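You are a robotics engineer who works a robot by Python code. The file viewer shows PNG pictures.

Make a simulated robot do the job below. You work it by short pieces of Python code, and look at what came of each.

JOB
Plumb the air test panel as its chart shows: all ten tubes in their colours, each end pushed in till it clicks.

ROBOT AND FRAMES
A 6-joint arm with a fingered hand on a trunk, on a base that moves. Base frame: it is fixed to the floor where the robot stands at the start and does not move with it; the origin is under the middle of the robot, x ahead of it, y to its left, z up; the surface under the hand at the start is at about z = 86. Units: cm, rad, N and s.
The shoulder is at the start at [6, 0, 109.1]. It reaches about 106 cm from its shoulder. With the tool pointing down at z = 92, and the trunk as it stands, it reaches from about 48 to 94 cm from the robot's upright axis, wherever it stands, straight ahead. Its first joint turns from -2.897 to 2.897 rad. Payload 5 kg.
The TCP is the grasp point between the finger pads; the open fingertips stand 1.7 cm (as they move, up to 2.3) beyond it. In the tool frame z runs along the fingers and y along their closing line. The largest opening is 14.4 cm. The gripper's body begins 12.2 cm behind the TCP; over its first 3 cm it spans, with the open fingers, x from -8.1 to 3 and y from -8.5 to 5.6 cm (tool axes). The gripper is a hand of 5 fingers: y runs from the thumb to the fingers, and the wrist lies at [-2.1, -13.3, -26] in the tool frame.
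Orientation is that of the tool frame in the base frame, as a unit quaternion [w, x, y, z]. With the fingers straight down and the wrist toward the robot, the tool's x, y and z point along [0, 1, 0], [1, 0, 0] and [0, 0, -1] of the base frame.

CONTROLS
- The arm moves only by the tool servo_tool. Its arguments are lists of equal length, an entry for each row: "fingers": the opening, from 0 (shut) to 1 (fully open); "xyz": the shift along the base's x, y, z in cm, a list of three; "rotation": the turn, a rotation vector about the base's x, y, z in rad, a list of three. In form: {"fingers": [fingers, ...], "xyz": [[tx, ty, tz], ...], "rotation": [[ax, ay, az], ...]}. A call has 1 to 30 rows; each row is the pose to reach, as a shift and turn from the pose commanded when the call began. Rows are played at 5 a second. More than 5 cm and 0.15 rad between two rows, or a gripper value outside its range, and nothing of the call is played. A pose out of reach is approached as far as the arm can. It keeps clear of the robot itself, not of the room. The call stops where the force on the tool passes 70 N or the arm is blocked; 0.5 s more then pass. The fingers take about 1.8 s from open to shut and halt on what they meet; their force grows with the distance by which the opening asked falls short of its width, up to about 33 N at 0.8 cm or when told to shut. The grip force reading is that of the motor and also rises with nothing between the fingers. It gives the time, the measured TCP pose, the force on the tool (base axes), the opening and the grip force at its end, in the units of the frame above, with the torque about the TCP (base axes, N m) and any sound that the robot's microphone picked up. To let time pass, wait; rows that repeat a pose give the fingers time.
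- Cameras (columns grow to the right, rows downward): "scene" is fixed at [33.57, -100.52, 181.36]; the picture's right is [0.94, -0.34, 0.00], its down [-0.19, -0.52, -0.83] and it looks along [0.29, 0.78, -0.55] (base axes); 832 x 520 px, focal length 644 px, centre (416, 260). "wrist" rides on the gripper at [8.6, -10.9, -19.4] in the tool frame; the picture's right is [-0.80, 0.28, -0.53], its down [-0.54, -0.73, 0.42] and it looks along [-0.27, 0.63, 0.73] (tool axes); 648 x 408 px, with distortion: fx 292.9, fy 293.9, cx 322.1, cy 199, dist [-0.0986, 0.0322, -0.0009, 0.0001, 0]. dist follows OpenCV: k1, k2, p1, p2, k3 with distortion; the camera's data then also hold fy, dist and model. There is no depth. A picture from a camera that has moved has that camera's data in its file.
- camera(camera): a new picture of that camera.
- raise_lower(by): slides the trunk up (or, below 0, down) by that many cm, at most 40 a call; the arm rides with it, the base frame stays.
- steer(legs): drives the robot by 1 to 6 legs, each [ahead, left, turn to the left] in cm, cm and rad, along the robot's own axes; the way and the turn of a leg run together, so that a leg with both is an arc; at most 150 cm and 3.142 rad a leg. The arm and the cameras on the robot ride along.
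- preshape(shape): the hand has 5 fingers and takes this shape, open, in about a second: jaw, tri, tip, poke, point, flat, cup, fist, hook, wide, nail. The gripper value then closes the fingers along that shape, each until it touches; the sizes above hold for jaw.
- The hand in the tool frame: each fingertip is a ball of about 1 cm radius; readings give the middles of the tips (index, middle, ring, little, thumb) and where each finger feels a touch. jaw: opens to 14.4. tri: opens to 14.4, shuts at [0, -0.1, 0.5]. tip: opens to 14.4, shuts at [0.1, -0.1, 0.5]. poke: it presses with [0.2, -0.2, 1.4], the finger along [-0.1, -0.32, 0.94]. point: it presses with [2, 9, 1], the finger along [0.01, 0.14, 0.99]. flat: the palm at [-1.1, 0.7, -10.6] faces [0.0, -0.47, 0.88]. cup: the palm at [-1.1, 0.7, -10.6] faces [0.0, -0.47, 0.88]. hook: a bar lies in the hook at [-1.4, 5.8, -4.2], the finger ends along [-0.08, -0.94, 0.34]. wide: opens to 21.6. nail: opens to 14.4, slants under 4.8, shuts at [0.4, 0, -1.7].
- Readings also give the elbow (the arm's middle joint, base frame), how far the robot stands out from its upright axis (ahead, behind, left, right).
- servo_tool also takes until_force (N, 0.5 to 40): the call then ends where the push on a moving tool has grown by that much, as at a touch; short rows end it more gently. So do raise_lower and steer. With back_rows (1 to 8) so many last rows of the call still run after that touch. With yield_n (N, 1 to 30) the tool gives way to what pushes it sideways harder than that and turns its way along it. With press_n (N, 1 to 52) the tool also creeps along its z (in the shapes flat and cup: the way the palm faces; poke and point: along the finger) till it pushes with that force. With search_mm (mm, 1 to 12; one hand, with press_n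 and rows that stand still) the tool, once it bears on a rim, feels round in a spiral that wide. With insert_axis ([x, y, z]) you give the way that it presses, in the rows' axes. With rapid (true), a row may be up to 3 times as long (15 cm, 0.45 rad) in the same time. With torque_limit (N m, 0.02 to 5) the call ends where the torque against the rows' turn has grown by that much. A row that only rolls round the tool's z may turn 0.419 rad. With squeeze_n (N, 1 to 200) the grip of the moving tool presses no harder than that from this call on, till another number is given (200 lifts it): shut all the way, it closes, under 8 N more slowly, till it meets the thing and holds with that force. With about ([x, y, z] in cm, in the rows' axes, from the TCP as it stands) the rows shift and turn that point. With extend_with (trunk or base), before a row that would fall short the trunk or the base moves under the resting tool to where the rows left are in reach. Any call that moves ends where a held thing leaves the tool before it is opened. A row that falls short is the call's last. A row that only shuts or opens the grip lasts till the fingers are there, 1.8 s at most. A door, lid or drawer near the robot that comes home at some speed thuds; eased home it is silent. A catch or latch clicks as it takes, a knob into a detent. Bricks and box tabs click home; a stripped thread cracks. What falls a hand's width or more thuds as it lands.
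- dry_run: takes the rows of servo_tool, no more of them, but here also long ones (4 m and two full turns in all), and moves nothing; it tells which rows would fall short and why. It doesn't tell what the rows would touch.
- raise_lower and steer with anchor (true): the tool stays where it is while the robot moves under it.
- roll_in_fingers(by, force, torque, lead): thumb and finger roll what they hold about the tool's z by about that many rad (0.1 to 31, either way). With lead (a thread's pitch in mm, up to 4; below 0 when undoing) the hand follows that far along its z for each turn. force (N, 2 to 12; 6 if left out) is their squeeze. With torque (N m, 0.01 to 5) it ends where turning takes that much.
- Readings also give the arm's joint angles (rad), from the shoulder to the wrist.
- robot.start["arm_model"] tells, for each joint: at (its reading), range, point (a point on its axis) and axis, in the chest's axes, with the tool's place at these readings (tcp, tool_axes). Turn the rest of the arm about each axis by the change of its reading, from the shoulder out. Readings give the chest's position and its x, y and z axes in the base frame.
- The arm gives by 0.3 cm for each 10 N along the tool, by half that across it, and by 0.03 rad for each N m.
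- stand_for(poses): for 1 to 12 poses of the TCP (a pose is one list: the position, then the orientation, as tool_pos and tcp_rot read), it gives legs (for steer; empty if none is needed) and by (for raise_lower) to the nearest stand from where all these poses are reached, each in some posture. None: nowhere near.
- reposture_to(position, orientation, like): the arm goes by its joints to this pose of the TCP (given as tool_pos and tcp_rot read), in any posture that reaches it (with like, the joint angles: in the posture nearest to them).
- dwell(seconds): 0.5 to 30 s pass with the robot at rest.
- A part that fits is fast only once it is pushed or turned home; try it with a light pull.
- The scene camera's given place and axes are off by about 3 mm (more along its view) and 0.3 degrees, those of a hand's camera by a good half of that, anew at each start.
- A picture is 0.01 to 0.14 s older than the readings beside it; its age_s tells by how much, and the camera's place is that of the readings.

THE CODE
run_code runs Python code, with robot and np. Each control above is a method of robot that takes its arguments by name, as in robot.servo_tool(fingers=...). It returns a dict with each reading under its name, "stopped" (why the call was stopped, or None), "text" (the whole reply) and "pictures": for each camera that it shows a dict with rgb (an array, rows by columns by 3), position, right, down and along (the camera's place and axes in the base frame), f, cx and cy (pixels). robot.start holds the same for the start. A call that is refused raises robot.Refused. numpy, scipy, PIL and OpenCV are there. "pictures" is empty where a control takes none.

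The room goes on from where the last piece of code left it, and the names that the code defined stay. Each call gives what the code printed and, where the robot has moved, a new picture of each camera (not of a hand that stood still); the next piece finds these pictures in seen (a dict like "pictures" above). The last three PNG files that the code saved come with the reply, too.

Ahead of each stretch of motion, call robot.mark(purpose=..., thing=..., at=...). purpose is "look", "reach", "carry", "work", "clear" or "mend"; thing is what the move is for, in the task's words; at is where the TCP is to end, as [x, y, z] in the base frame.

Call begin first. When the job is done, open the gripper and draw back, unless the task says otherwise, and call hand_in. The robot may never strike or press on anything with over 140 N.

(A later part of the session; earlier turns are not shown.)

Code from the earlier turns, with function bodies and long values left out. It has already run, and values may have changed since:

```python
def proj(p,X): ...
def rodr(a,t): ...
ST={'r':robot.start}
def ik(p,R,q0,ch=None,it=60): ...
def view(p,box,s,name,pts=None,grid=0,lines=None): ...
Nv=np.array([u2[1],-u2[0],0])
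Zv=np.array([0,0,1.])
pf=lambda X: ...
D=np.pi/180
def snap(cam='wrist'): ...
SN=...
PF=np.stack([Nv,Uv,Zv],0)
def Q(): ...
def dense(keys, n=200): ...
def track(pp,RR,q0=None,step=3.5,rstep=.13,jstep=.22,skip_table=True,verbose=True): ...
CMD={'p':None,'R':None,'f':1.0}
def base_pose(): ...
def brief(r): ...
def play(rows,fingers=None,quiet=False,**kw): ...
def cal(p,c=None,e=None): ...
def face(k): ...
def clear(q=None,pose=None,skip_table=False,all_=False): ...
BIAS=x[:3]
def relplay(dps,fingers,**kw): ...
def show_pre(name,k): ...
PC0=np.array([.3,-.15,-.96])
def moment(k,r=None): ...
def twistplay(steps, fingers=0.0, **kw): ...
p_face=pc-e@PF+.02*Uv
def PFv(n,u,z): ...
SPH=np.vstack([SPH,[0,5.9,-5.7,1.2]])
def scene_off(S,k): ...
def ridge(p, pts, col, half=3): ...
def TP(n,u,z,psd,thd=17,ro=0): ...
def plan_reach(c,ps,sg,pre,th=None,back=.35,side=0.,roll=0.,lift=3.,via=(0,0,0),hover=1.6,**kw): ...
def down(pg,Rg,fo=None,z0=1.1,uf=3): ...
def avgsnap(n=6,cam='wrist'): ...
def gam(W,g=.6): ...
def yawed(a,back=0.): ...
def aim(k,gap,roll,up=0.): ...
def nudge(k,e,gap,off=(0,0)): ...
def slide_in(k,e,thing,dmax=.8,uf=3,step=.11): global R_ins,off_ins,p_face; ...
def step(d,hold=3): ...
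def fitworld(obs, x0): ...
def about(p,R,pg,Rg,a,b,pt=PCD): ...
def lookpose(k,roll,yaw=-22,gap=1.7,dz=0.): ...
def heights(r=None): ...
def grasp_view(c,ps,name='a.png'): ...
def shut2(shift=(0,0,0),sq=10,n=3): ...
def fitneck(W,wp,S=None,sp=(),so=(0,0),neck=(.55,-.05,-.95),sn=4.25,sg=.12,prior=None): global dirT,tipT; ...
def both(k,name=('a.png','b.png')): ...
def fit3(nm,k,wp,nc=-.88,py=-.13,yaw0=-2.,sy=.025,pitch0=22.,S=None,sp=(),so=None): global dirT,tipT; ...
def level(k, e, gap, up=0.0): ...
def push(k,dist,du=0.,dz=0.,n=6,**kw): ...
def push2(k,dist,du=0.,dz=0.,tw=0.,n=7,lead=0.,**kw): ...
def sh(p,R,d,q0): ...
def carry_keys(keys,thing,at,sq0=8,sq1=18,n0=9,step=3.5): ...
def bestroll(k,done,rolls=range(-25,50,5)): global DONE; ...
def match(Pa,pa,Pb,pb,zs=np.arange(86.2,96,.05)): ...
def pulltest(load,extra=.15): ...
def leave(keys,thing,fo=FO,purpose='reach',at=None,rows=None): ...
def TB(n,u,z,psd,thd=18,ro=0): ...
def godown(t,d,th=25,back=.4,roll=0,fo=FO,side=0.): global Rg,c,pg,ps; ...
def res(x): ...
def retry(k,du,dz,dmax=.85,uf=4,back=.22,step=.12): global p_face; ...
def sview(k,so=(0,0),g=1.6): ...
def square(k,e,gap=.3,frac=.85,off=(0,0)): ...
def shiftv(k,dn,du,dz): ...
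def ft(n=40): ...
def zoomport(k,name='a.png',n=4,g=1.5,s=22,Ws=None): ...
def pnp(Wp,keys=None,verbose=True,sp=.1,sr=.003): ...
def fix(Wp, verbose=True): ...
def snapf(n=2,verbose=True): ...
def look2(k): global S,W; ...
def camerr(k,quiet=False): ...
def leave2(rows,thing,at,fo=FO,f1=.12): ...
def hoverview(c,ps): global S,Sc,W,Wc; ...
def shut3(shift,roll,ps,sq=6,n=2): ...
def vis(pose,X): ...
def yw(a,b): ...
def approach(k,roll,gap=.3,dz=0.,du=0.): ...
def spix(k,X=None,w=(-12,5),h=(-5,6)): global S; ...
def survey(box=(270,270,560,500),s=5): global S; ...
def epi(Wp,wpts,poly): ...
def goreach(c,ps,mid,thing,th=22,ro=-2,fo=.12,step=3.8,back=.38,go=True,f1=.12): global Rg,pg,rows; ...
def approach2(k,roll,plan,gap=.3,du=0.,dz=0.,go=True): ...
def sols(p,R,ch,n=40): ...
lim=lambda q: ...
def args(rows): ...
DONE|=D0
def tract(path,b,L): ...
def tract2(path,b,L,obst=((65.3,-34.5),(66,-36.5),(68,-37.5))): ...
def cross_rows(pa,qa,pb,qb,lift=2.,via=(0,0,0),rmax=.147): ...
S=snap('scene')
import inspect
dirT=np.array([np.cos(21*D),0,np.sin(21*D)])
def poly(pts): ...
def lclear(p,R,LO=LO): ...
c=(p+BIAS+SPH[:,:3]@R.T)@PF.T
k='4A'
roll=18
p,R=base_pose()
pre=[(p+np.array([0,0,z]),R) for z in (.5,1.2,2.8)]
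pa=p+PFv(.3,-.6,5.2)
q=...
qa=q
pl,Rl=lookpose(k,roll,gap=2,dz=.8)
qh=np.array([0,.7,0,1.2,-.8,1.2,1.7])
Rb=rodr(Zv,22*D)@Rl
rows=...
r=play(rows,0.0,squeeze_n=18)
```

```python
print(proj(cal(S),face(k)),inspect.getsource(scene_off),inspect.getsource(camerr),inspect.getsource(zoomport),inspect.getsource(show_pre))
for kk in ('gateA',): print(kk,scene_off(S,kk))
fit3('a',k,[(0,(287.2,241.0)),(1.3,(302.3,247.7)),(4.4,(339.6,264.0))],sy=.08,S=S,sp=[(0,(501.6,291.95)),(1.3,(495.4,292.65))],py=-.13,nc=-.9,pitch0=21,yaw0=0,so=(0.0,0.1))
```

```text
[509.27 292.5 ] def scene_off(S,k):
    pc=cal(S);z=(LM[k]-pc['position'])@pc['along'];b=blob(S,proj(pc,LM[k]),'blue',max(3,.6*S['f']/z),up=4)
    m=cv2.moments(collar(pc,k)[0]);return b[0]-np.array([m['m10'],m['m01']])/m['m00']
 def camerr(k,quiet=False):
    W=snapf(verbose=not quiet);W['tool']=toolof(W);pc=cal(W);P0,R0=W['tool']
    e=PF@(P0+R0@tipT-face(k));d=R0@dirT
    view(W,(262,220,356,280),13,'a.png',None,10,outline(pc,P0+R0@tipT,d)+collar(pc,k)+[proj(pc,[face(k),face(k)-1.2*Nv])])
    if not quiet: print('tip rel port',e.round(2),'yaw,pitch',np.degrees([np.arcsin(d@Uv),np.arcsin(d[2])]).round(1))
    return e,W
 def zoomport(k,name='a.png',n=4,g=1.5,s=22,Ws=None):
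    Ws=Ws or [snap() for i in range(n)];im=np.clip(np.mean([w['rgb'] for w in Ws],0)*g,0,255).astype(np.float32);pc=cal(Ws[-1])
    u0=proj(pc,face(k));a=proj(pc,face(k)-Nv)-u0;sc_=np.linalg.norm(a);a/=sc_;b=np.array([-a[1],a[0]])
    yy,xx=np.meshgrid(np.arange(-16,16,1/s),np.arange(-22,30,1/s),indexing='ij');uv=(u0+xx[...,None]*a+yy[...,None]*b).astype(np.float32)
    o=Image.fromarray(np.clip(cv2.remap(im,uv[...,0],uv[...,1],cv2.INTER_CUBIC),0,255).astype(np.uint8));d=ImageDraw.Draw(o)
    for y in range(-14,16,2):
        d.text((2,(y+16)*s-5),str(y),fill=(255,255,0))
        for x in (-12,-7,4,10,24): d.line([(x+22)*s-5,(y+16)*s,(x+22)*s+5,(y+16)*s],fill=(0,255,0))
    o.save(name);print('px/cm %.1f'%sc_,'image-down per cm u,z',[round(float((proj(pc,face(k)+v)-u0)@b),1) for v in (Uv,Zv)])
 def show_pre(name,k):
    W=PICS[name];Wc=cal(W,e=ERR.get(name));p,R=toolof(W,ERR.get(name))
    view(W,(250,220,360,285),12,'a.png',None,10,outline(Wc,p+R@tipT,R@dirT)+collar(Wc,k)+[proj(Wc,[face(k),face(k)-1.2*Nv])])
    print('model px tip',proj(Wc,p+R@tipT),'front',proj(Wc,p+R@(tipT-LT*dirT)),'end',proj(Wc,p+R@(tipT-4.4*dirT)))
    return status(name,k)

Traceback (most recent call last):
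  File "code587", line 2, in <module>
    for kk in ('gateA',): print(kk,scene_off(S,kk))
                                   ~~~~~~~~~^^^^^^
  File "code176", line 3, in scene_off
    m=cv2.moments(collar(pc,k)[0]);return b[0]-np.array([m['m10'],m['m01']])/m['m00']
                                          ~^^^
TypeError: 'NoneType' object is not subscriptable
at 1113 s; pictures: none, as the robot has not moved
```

```python
fit3('a',k,[(0,(287.2,241.0)),(1.3,(302.3,247.7)),(4.4,(339.6,264.0))],sy=.08,S=S,sp=[(0,(501.6,291.95)),(1.3,(495.4,292.65))],py=-.13,nc=-.9,pitch0=21,yaw0=0,so=(-0.1,0.1))
```

```text
tip [ 3.07  0.02 -0.08] pitch,yaw [19.33  2.34] pinch [ 0.32 -0.1  -1.04] res [-0.4 -0.1  0.4  0.3 -0.8  0.1 -0.2  0.3 -0.9 -0.5  0.5  0.9 -1.4 -0.1  0.5]
model px tip [287.05 240.98] front [302.46 247.83] end [339.28 264.02]
tip rel port (n,u,z) [-2.12 -0.18  1.02] dir yaw,pitch [-24.41   1.05]
at 1113 s; pictures: b.png, a.png
```

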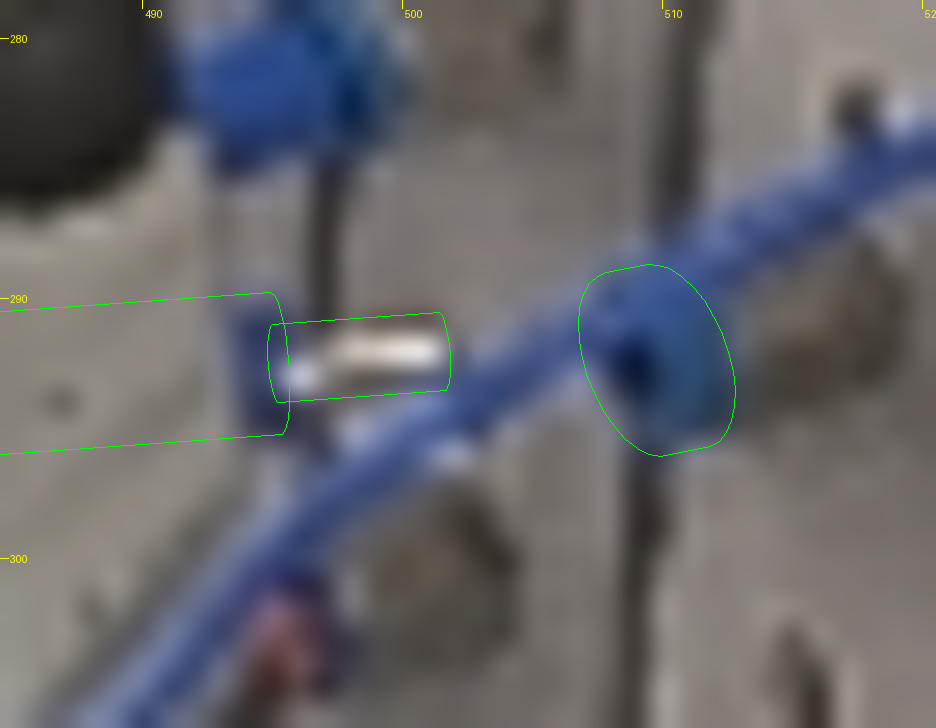

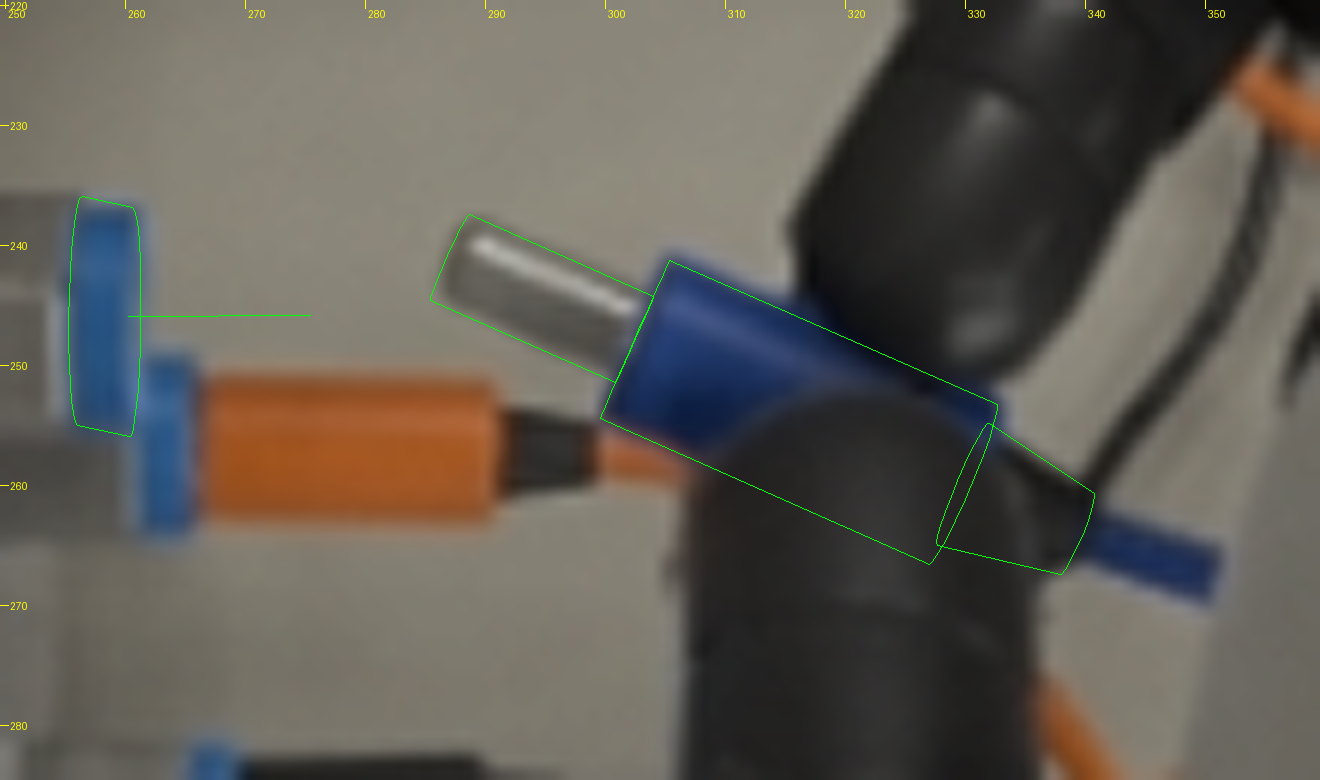

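```python
robot.mark(purpose='carry',thing='blue tube end to valve 4 A',at=aim(k,.3,roll)[0].tolist())
e,W=approach(k,roll,dz=-.05)
zoomport(k,'c.png',n=2)
```

```text
at full depth [ 0.07  0.84  0.    1.   -0.62  1.11  1.3 ] [(1.0, '3A:thb2'), (1.2, 'pushA:kn1'), (1.7, 'flapA:pip'), (2.4, 'parts:idx')]
{'ok': True, 'n': 7, 'lim': 1.06, 'minj6': 1.04, 'clear': (1.4, '3A:thb2'), 'qend': array([ 0.07,  0.77,  0.  ,  1.12, -0.61,  1.05,  1.33])}
t=1115.5 pos=[84.23, -8.25, 102.82] F=[-1.0, 0.1, -0.7] T=[-0.02, -0.05, -0.1] w=0.29 g=9.5 q=[0.07, 0.768, 0.0, 1.119, -0.621, 1.056, 1.335] stop=None | touch: [[0.22, 0.41, -1.09], -, -, -, [0.33, -0.49, -1.22]] | joints allow a turn about the tool's z of: [0.524, -0.698]
[[0.47, 1.07, -1.6], [-1.26, -0.35, -8.38], [-3.59, -0.52, -9.32], [-5.29, -0.79, -10.01], [0.32, -1.35, -1.8]]
pose-cmd: cam [-0.05  0.16 -0.01] reading [ 0.   -0.05 -0.02] fixed [-0.01 -0.01 -0.01]
tip rel port [-0.31 -0.   -0.06] yaw,pitch [-0.1 -0.1]
px/cm 13.0 image-down per cm u,z [13.0, -2.7]
at 1115 s; pictures: scene, wrist, a.png, c.png
```

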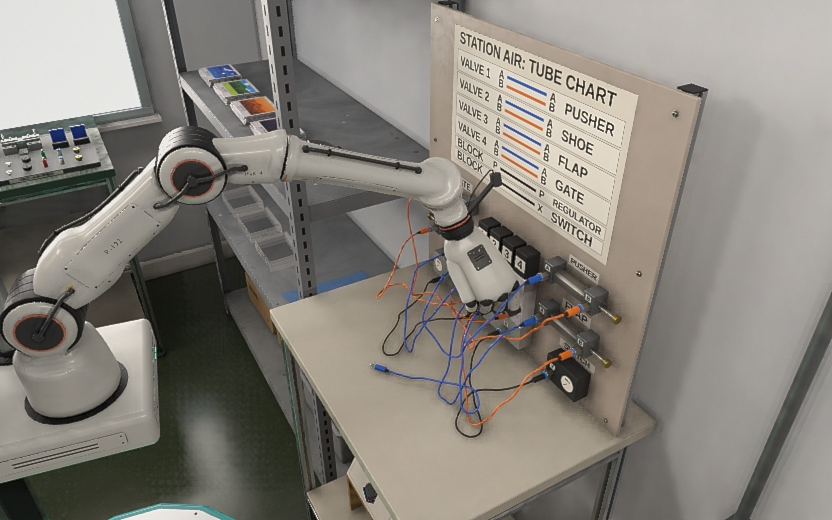

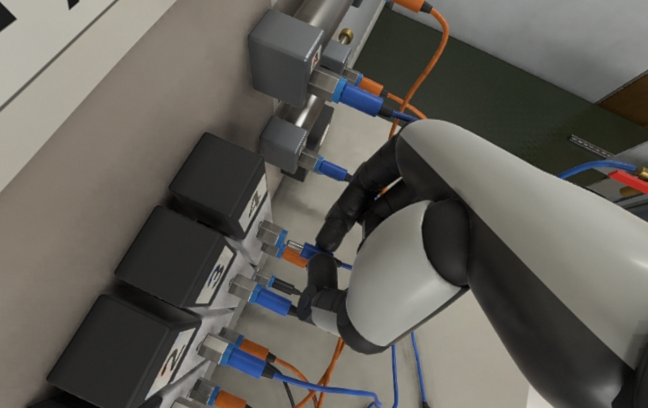

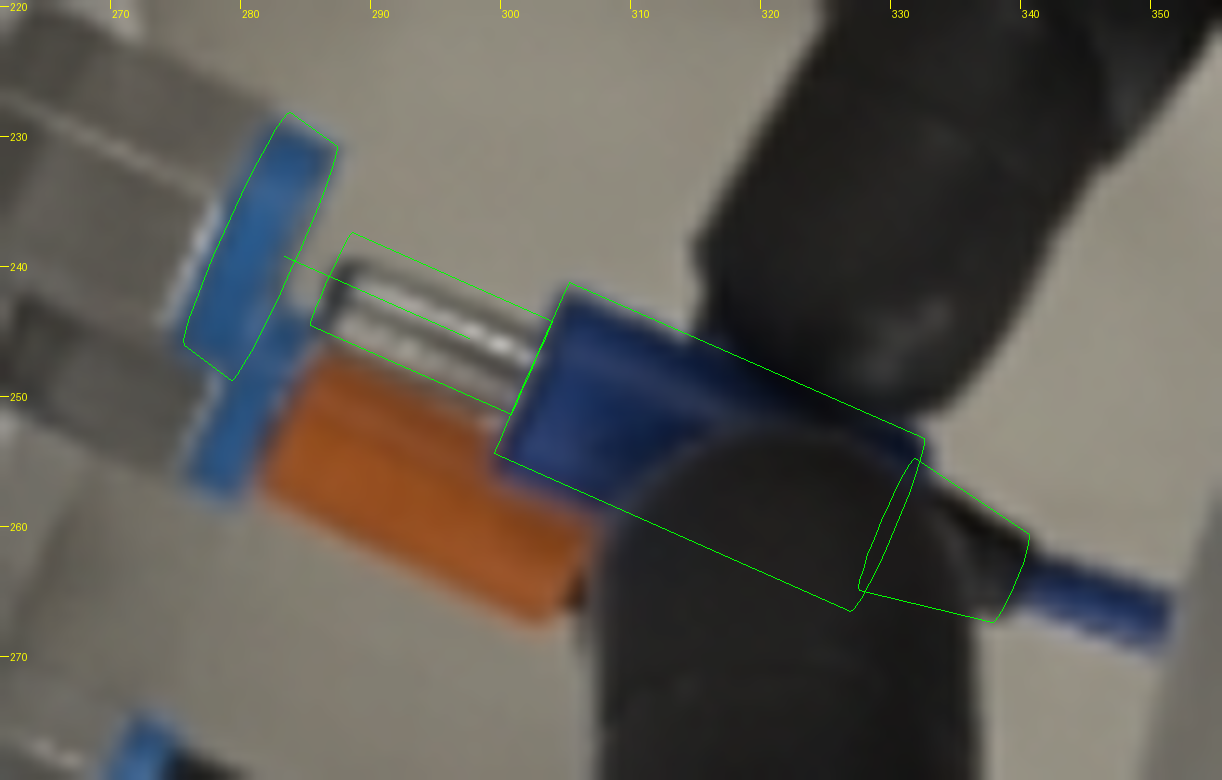

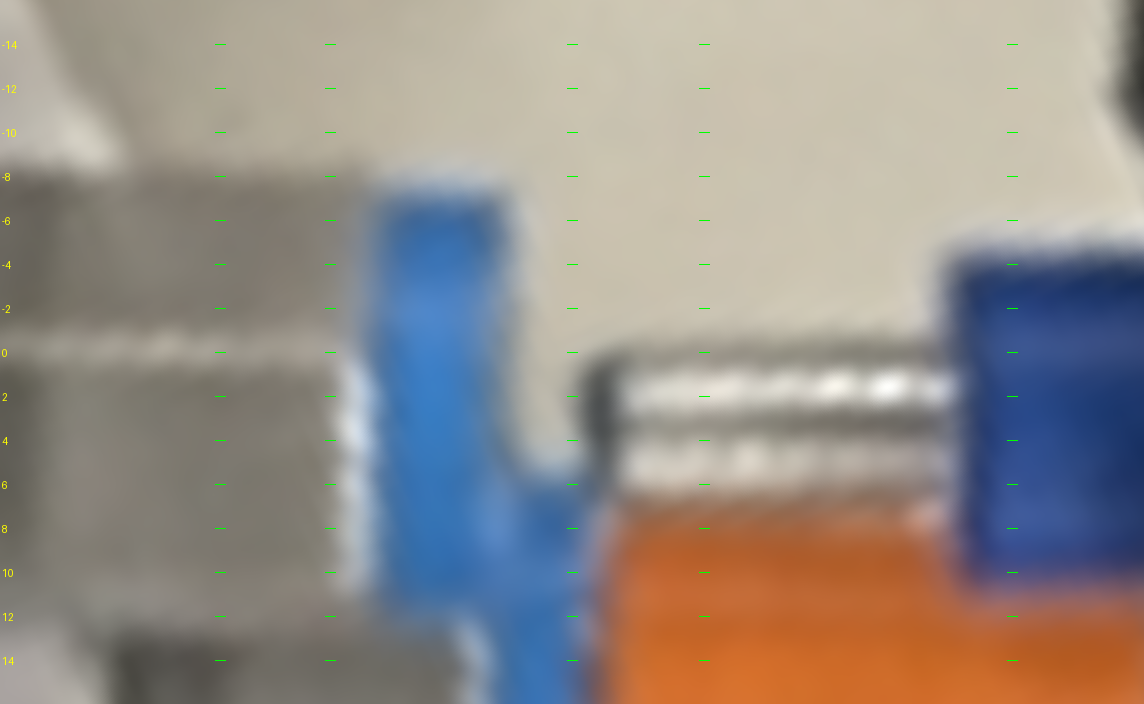

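```python
e2=e.copy();e2[1]+=.065
r,dep=slide_in(k,e2,'blue tube end into valve 4 A',dmax=.56,uf=3,step=.12)
e,W=camerr(k)
```

```text
depth [ 0.22 -0.   -0.06] F [-2.3  0.4  0. ] w 0.15 g 18.0 stop stopped in row 7:  of 7 heard None [[0.43, 0.48, -1.11], None, None, None, [0.28, -0.45, -0.96]]
pose-cmd: cam [ 0.09 -0.06  0.1 ] reading [0. 0. 0.] fixed [ 0.03 -0.03  0.06]
tip rel port [ 0.25 -0.15 -0.01] yaw,pitch [-0.2  0.1]
at 1117 s; pictures: scene, wrist, a.png
```

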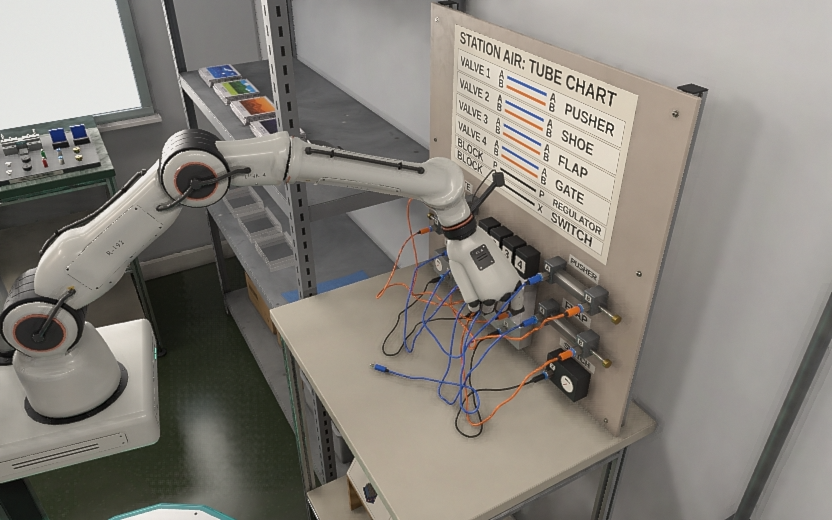

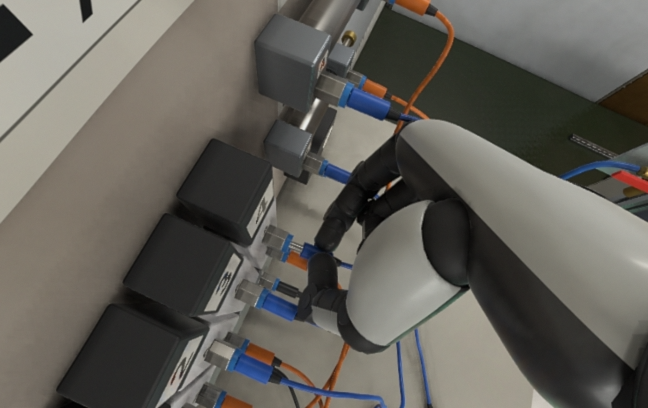

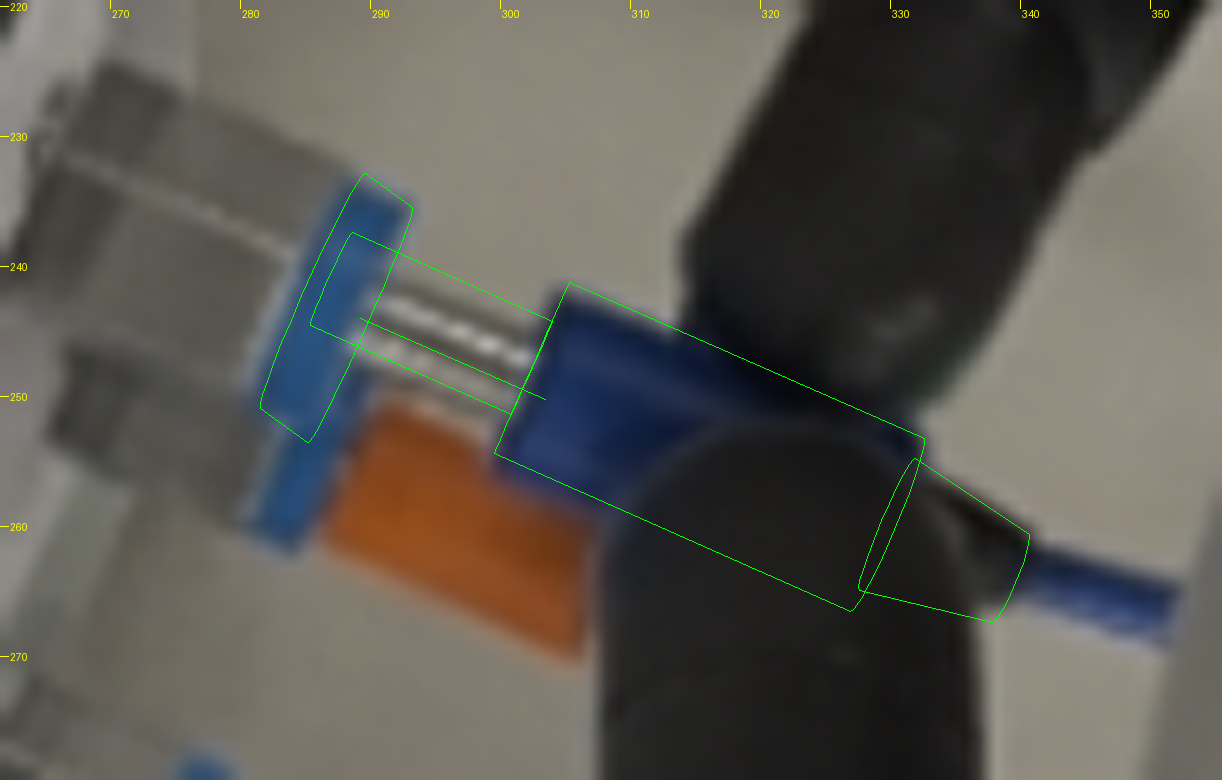

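```python
zoomport(k,'c.png',n=4); moment(k); print(brief(ST['r']),ST['r']['fingertips']); print(r['text'][:300])
Ss=[snap('scene') for i in range(3)];S=dict(Ss[0]);S['rgb']=np.mean([w['rgb'] for w in Ss],0).round().astype(np.uint8)
view(S,(455,255,555,335),12,'b.png',None,10)
```

```text
px/cm 13.0 image-down per cm u,z [13.1, -2.5]
F [-2.27  0.38  0.  ] M at hole (n,u,z) [-0.04 -0.15 -0.21]
t=1117.3 pos=[84.76, -8.23, 102.82] F=[-2.3, 0.0, 0.0] T=[-0.02, -0.18, -0.2] w=0.15 g=18.0 q=[0.07, 0.787, 0.0, 1.089, -0.623, 1.068, 1.333] stop=stopped in row 7: the force on the tool changed by as much as was asked; the commanded pose now lies on the row's line, as far along as the tool got | touch: [[0.43, 0.48, -1.11], -, -, -, [0.28, -0.45, -0.96]] | joints allow a turn about the tool's z of: [0.524, -0.698] | stopped in row 7: the force on the tool changed by as much as was asked; the commanded pose now lies on the row's line, as far along as the tool got [[0.56, 1.05, -1.51], [-1.26, -0.35, -8.38], [-3.59, -0.52, -9.32], [-5.29, -0.79, -10.01], [0.32, -1.35, -1.8]]
time_s: 1117.3
tool_pos: [84.76, -8.23, 102.82]
tcp_rot: [-0.167, 0.971, 0.073, 0.157]
ft_force: [-2.3, 0.0, 0.0]
wrist_torque: [-0.02, -0.18, -0.2]
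width: 0.15
grip_force: 18.0
shape: nail
fingertips: [[0.56, 1.05, -1.51], [-1.26, -0.35, -8.38], [-3.59, -0.52, -9.32], [-5.29, -0.79, -10.01], [0.32,
at 1117 s; pictures: c.png, b.png
```

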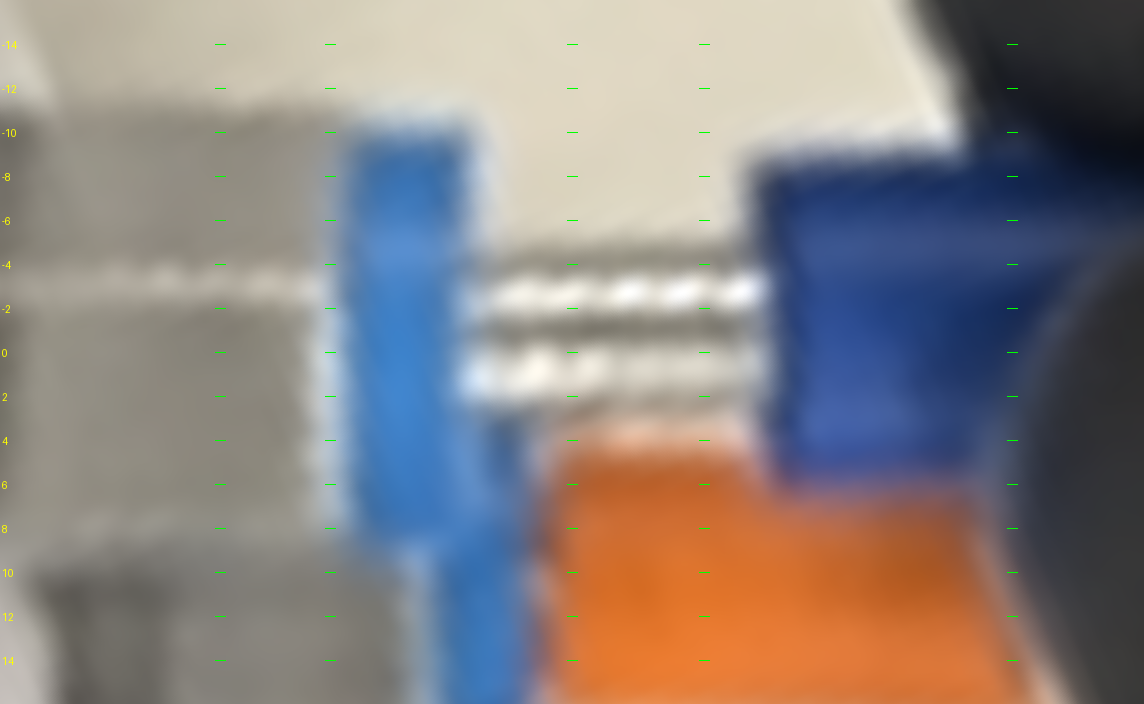

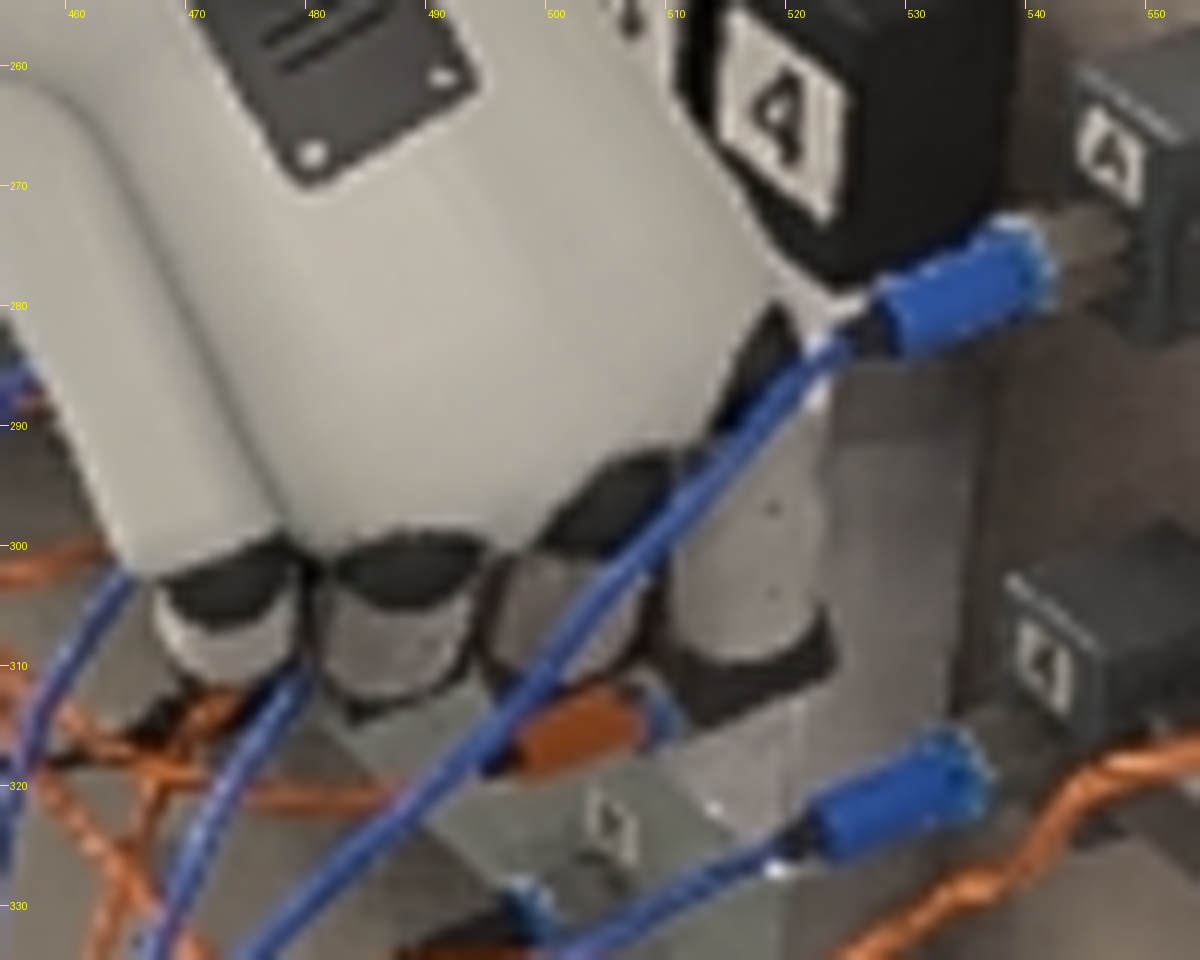

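```python
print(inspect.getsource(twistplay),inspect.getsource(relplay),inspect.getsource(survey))
print(CMD, (base_pose()[0]-p_face)@PF.T)
```

```text
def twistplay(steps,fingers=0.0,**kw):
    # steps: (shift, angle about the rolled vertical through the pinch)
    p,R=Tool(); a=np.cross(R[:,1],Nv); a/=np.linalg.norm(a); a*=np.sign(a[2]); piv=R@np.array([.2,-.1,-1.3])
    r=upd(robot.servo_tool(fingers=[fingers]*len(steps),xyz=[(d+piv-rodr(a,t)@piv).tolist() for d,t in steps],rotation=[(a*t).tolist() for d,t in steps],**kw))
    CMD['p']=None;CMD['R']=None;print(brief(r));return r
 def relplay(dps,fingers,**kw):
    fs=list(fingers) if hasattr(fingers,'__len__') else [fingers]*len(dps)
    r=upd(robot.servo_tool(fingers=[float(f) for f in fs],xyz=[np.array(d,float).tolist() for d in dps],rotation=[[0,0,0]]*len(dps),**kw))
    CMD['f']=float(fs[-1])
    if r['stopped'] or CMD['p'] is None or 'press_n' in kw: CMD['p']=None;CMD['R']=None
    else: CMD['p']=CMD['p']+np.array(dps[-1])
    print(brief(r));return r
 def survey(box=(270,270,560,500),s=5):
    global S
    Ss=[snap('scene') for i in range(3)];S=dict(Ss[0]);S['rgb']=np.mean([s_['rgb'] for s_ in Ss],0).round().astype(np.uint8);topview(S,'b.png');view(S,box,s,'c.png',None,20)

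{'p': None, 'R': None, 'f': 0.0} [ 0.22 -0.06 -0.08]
at 1117 s; pictures: none, as the robot has not moved
```

```python
robot.mark(purpose='work',thing='blue tube end into valve 4 A',at=(p_face+1.3*Nv).tolist())
r,F=push2(k,1.85,du=.05,dz=.18,tw=-2,n=8,squeeze_n=200)
moment(k);e,W=camerr(k);zoomport(k,'c.png',n=2)
```

```text
t=1119.1 pos=[85.76, -8.0, 103.1] F=[-27.7, -1.7, 1.3] T=[-0.16, -0.75, -0.67] w=0.0 g=33.1 q=[0.056, 0.838, 0.0, 1.0, -0.66, 1.133, 1.374] stop=None | touch: [[0.19, 0.47, -0.91], -, -, -, [0.0, -0.58, -1.04]] | joints allow a turn about the tool's z of: [0.349, -0.698]
hand depth [1.24 0.06 0.22] F [-27.6   2.9   1.3] HEARD None
F [-27.6    2.88   1.3 ] M at hole (n,u,z) [-0.25 -0.45 -0.68]
pose-cmd: cam [ 0.17 -0.02  0.17] reading [0. 0. 0.] fixed [ 0.1  -0.01  0.09]
tip rel port [ 1.32 -0.23  0.32] yaw,pitch [-3.4  0.3]
px/cm 12.8 image-down per cm u,z [12.9, -2.4]
at 1119 s; pictures: scene, wrist, a.png, c.png
```

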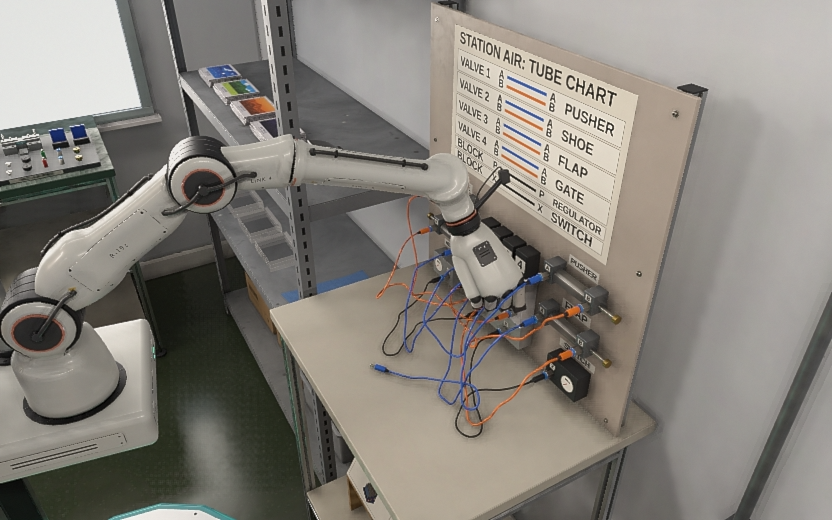

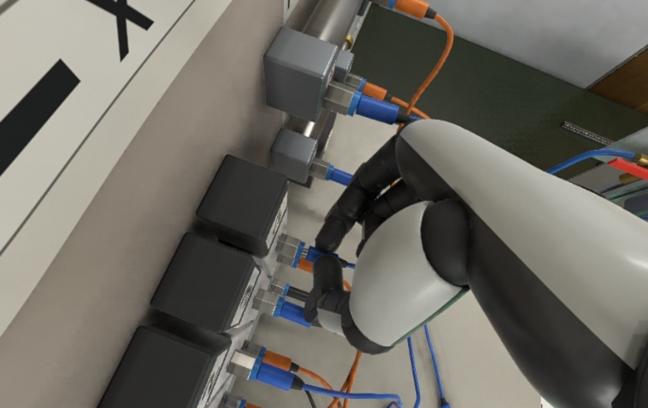

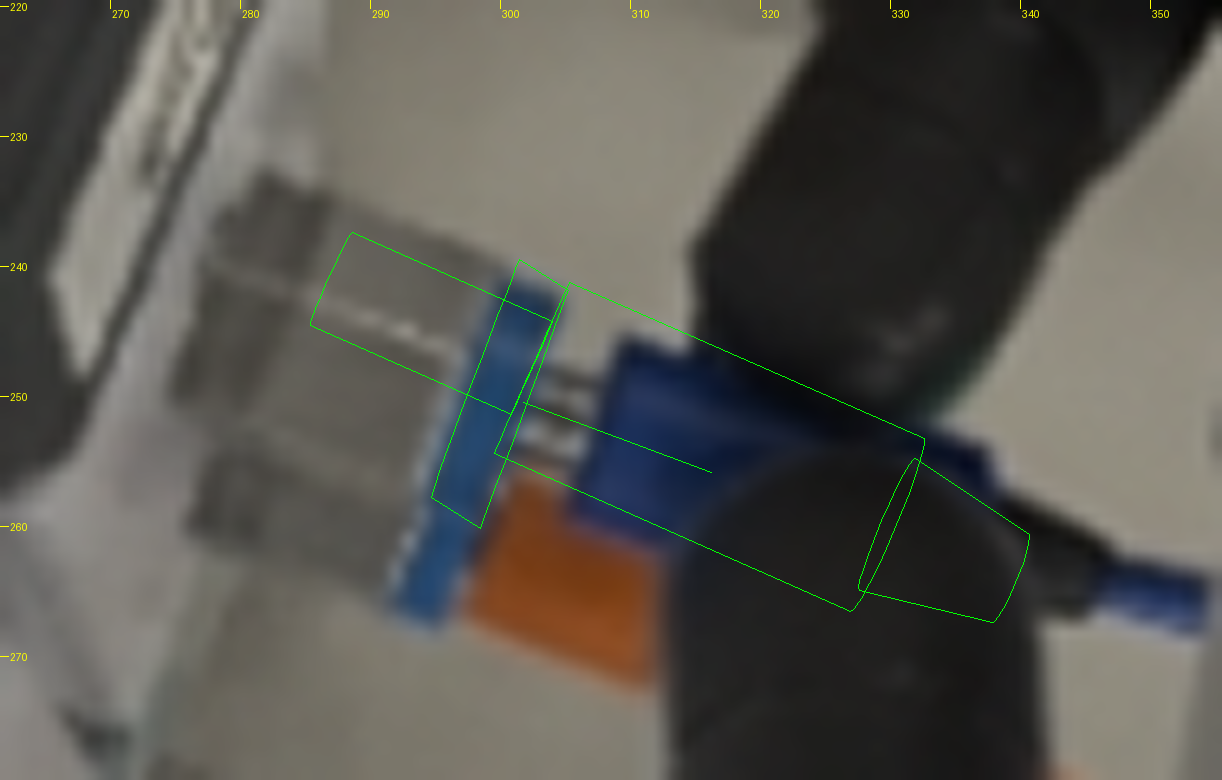

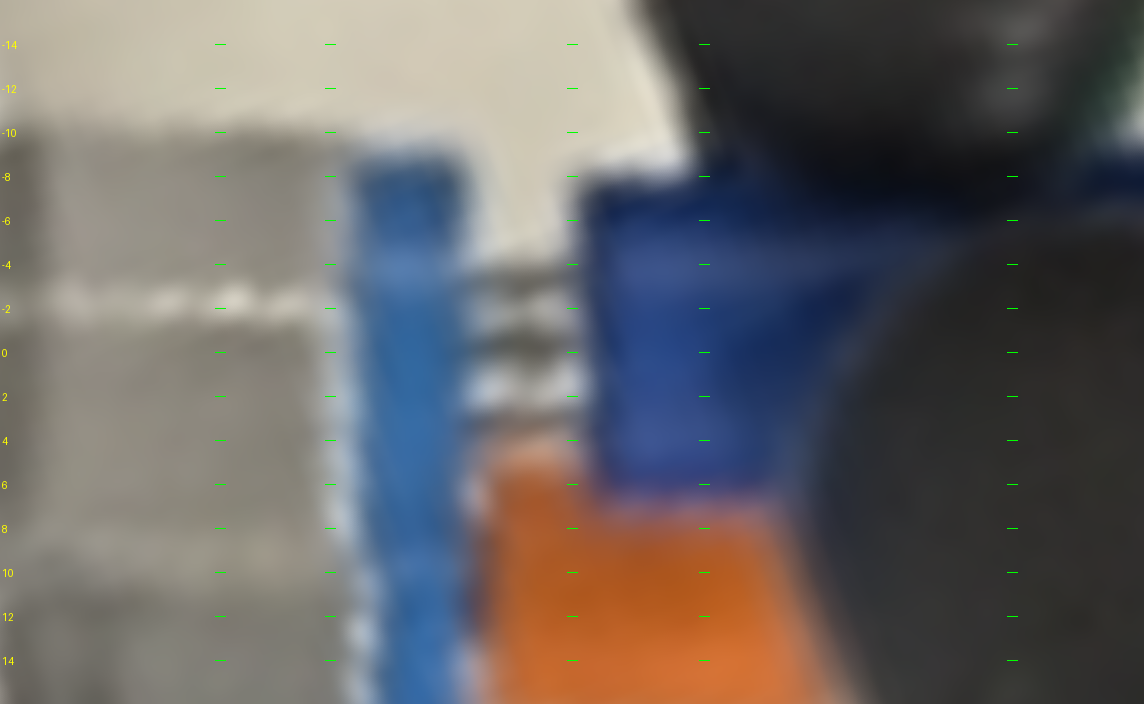

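```python
r,F=push2(k,.55,du=.0,dz=.03,tw=-1.5,n=4)
moment(k);e,W=camerr(k);zoomport(k,'c.png',n=2);print(r['fingertips'])
```

```text
t=1120.2 pos=[86.4, -7.79, 103.23] F=[-31.6, -0.2, 0.3] T=[-0.35, -0.67, -0.64] w=0.0 g=32.5 q=[0.049, 0.873, 0.0, 0.937, -0.686, 1.192, 1.365] stop=None | touch: [[0.04, 0.43, -0.87], -, -, -, [-0.24, -0.55, -1.02]] | joints allow a turn about the tool's z of: [0.175, -0.698] | heard: snap
hand depth [1.91 0.16 0.35] F [-31.2   5.    0.3] HEARD snap
F [-31.2    5.01   0.3 ] M at hole (n,u,z) [-0.42 -0.37 -0.62]
pose-cmd: cam [-0.1  -0.07 -0.06] reading [0. 0. 0.] fixed [-0.08  0.07 -0.08]
tip rel port [ 1.82 -0.1   0.24] yaw,pitch [-4.4 -0.6]
px/cm 12.8 image-down per cm u,z [13.0, -2.5]
[[0.52, 1.16, -1.52], [-1.21, -0.39, -8.24], [-3.54, -0.58, -9.34], [-5.29, -0.79, -10.01], [-0.24, -1.15, -1.79]]
at 1120 s; pictures: scene, wrist, a.png, c.png
```

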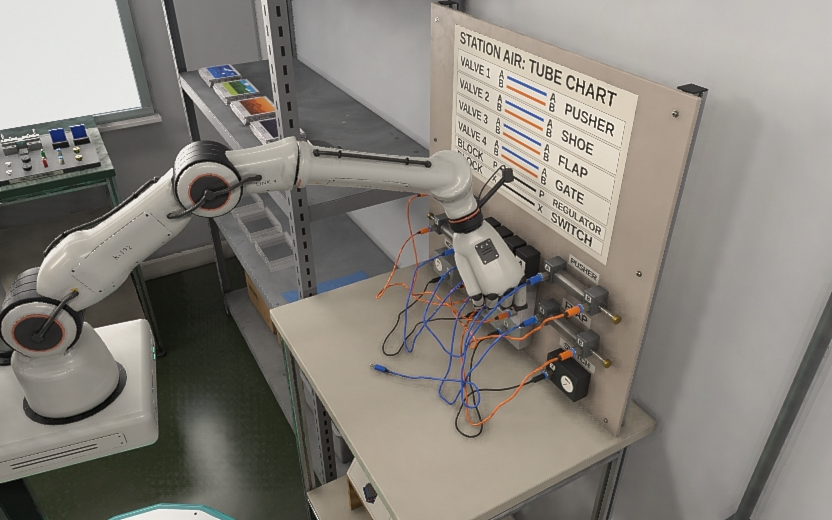

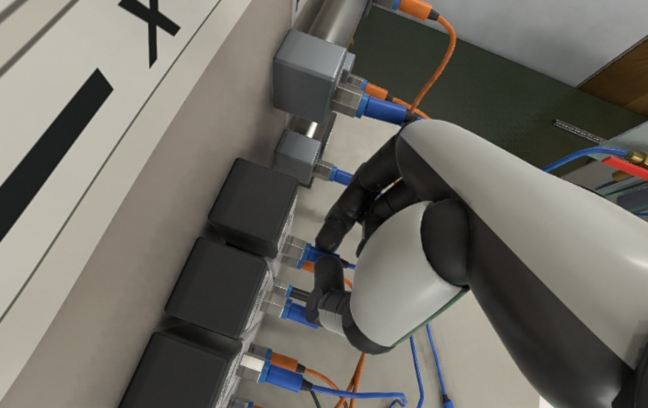

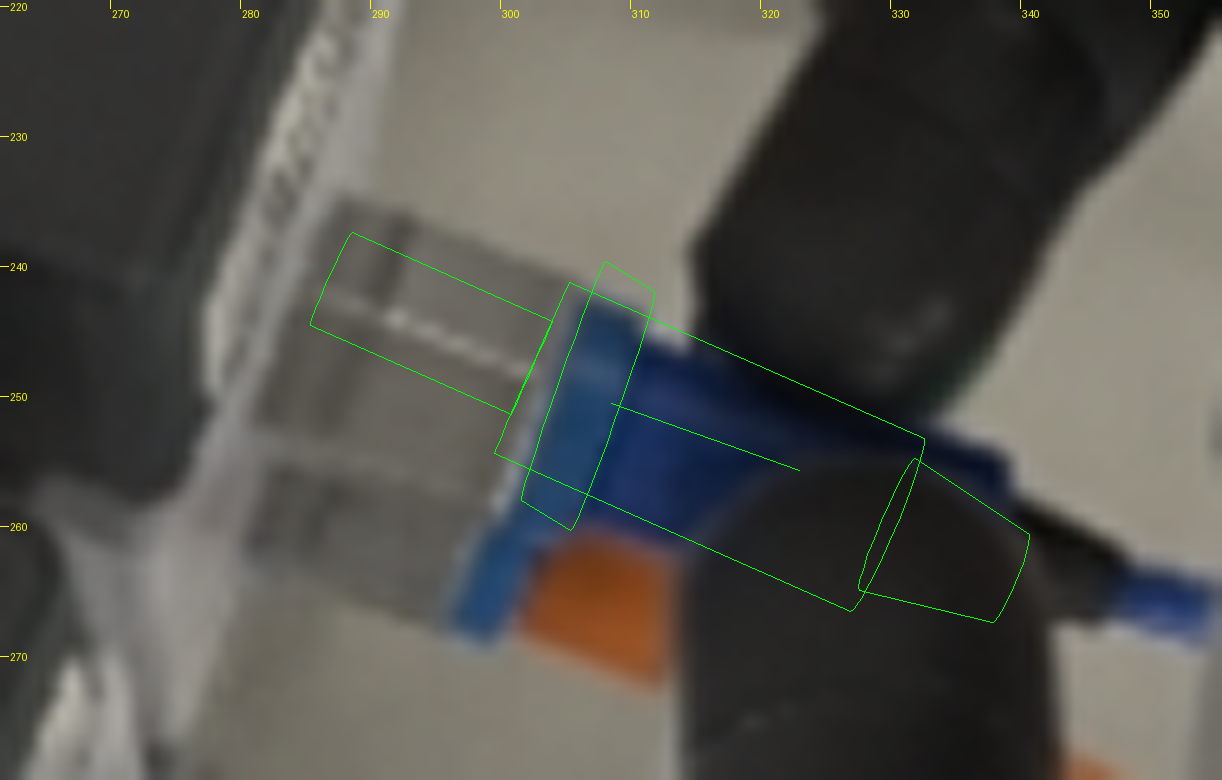

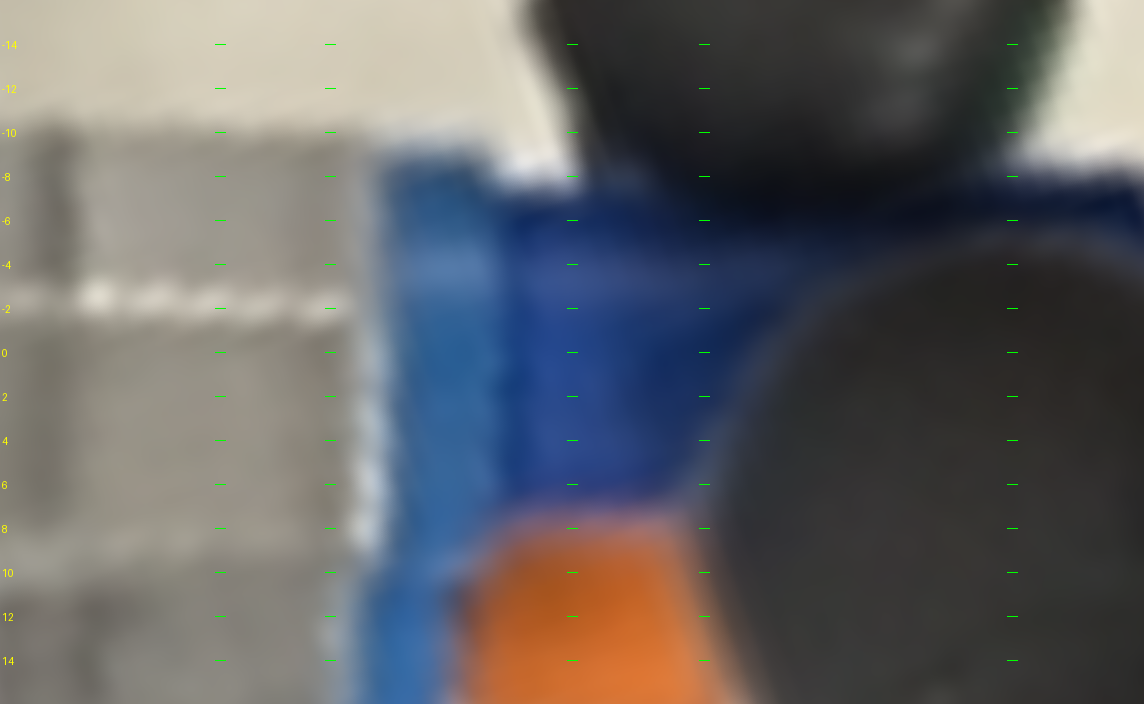

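```python
DONE.add(k)
F=pulltest(26,extra=.2);moment(k);e,W=camerr(k);zoomport(k,'c.png',n=2)
```

```text
t=1121.4 pos=[86.0, -7.77, 103.13] F=[9.7, 0.6, -1.7] T=[-0.2, 0.07, -0.05] w=0.0 g=32.9 q=[0.052, 0.843, 0.0, 0.977, -0.674, 1.175, 1.347] stop=None | touch: [[0.4, 0.51, -0.88], -, -, -, [0.01, -0.55, -0.93]] | joints allow a turn about the tool's z of: [0.349, -0.698]
pull F [ 9.7 -1.  -1.7] None
F [ 9.67 -1.01 -1.7 ] M at hole (n,u,z) [-0.2  -0.01 -0.07]
pose-cmd: cam [-0.05 -0.12 -0.04] reading [0. 0. 0.] fixed [-0.03 -0.07 -0.02]
tip rel port [ 1.5  -0.09  0.17] yaw,pitch [-3.2 -1.1]
px/cm 12.9 image-down per cm u,z [13.0, -2.5]
at 1121 s; pictures: scene, wrist, a.png, c.png
```

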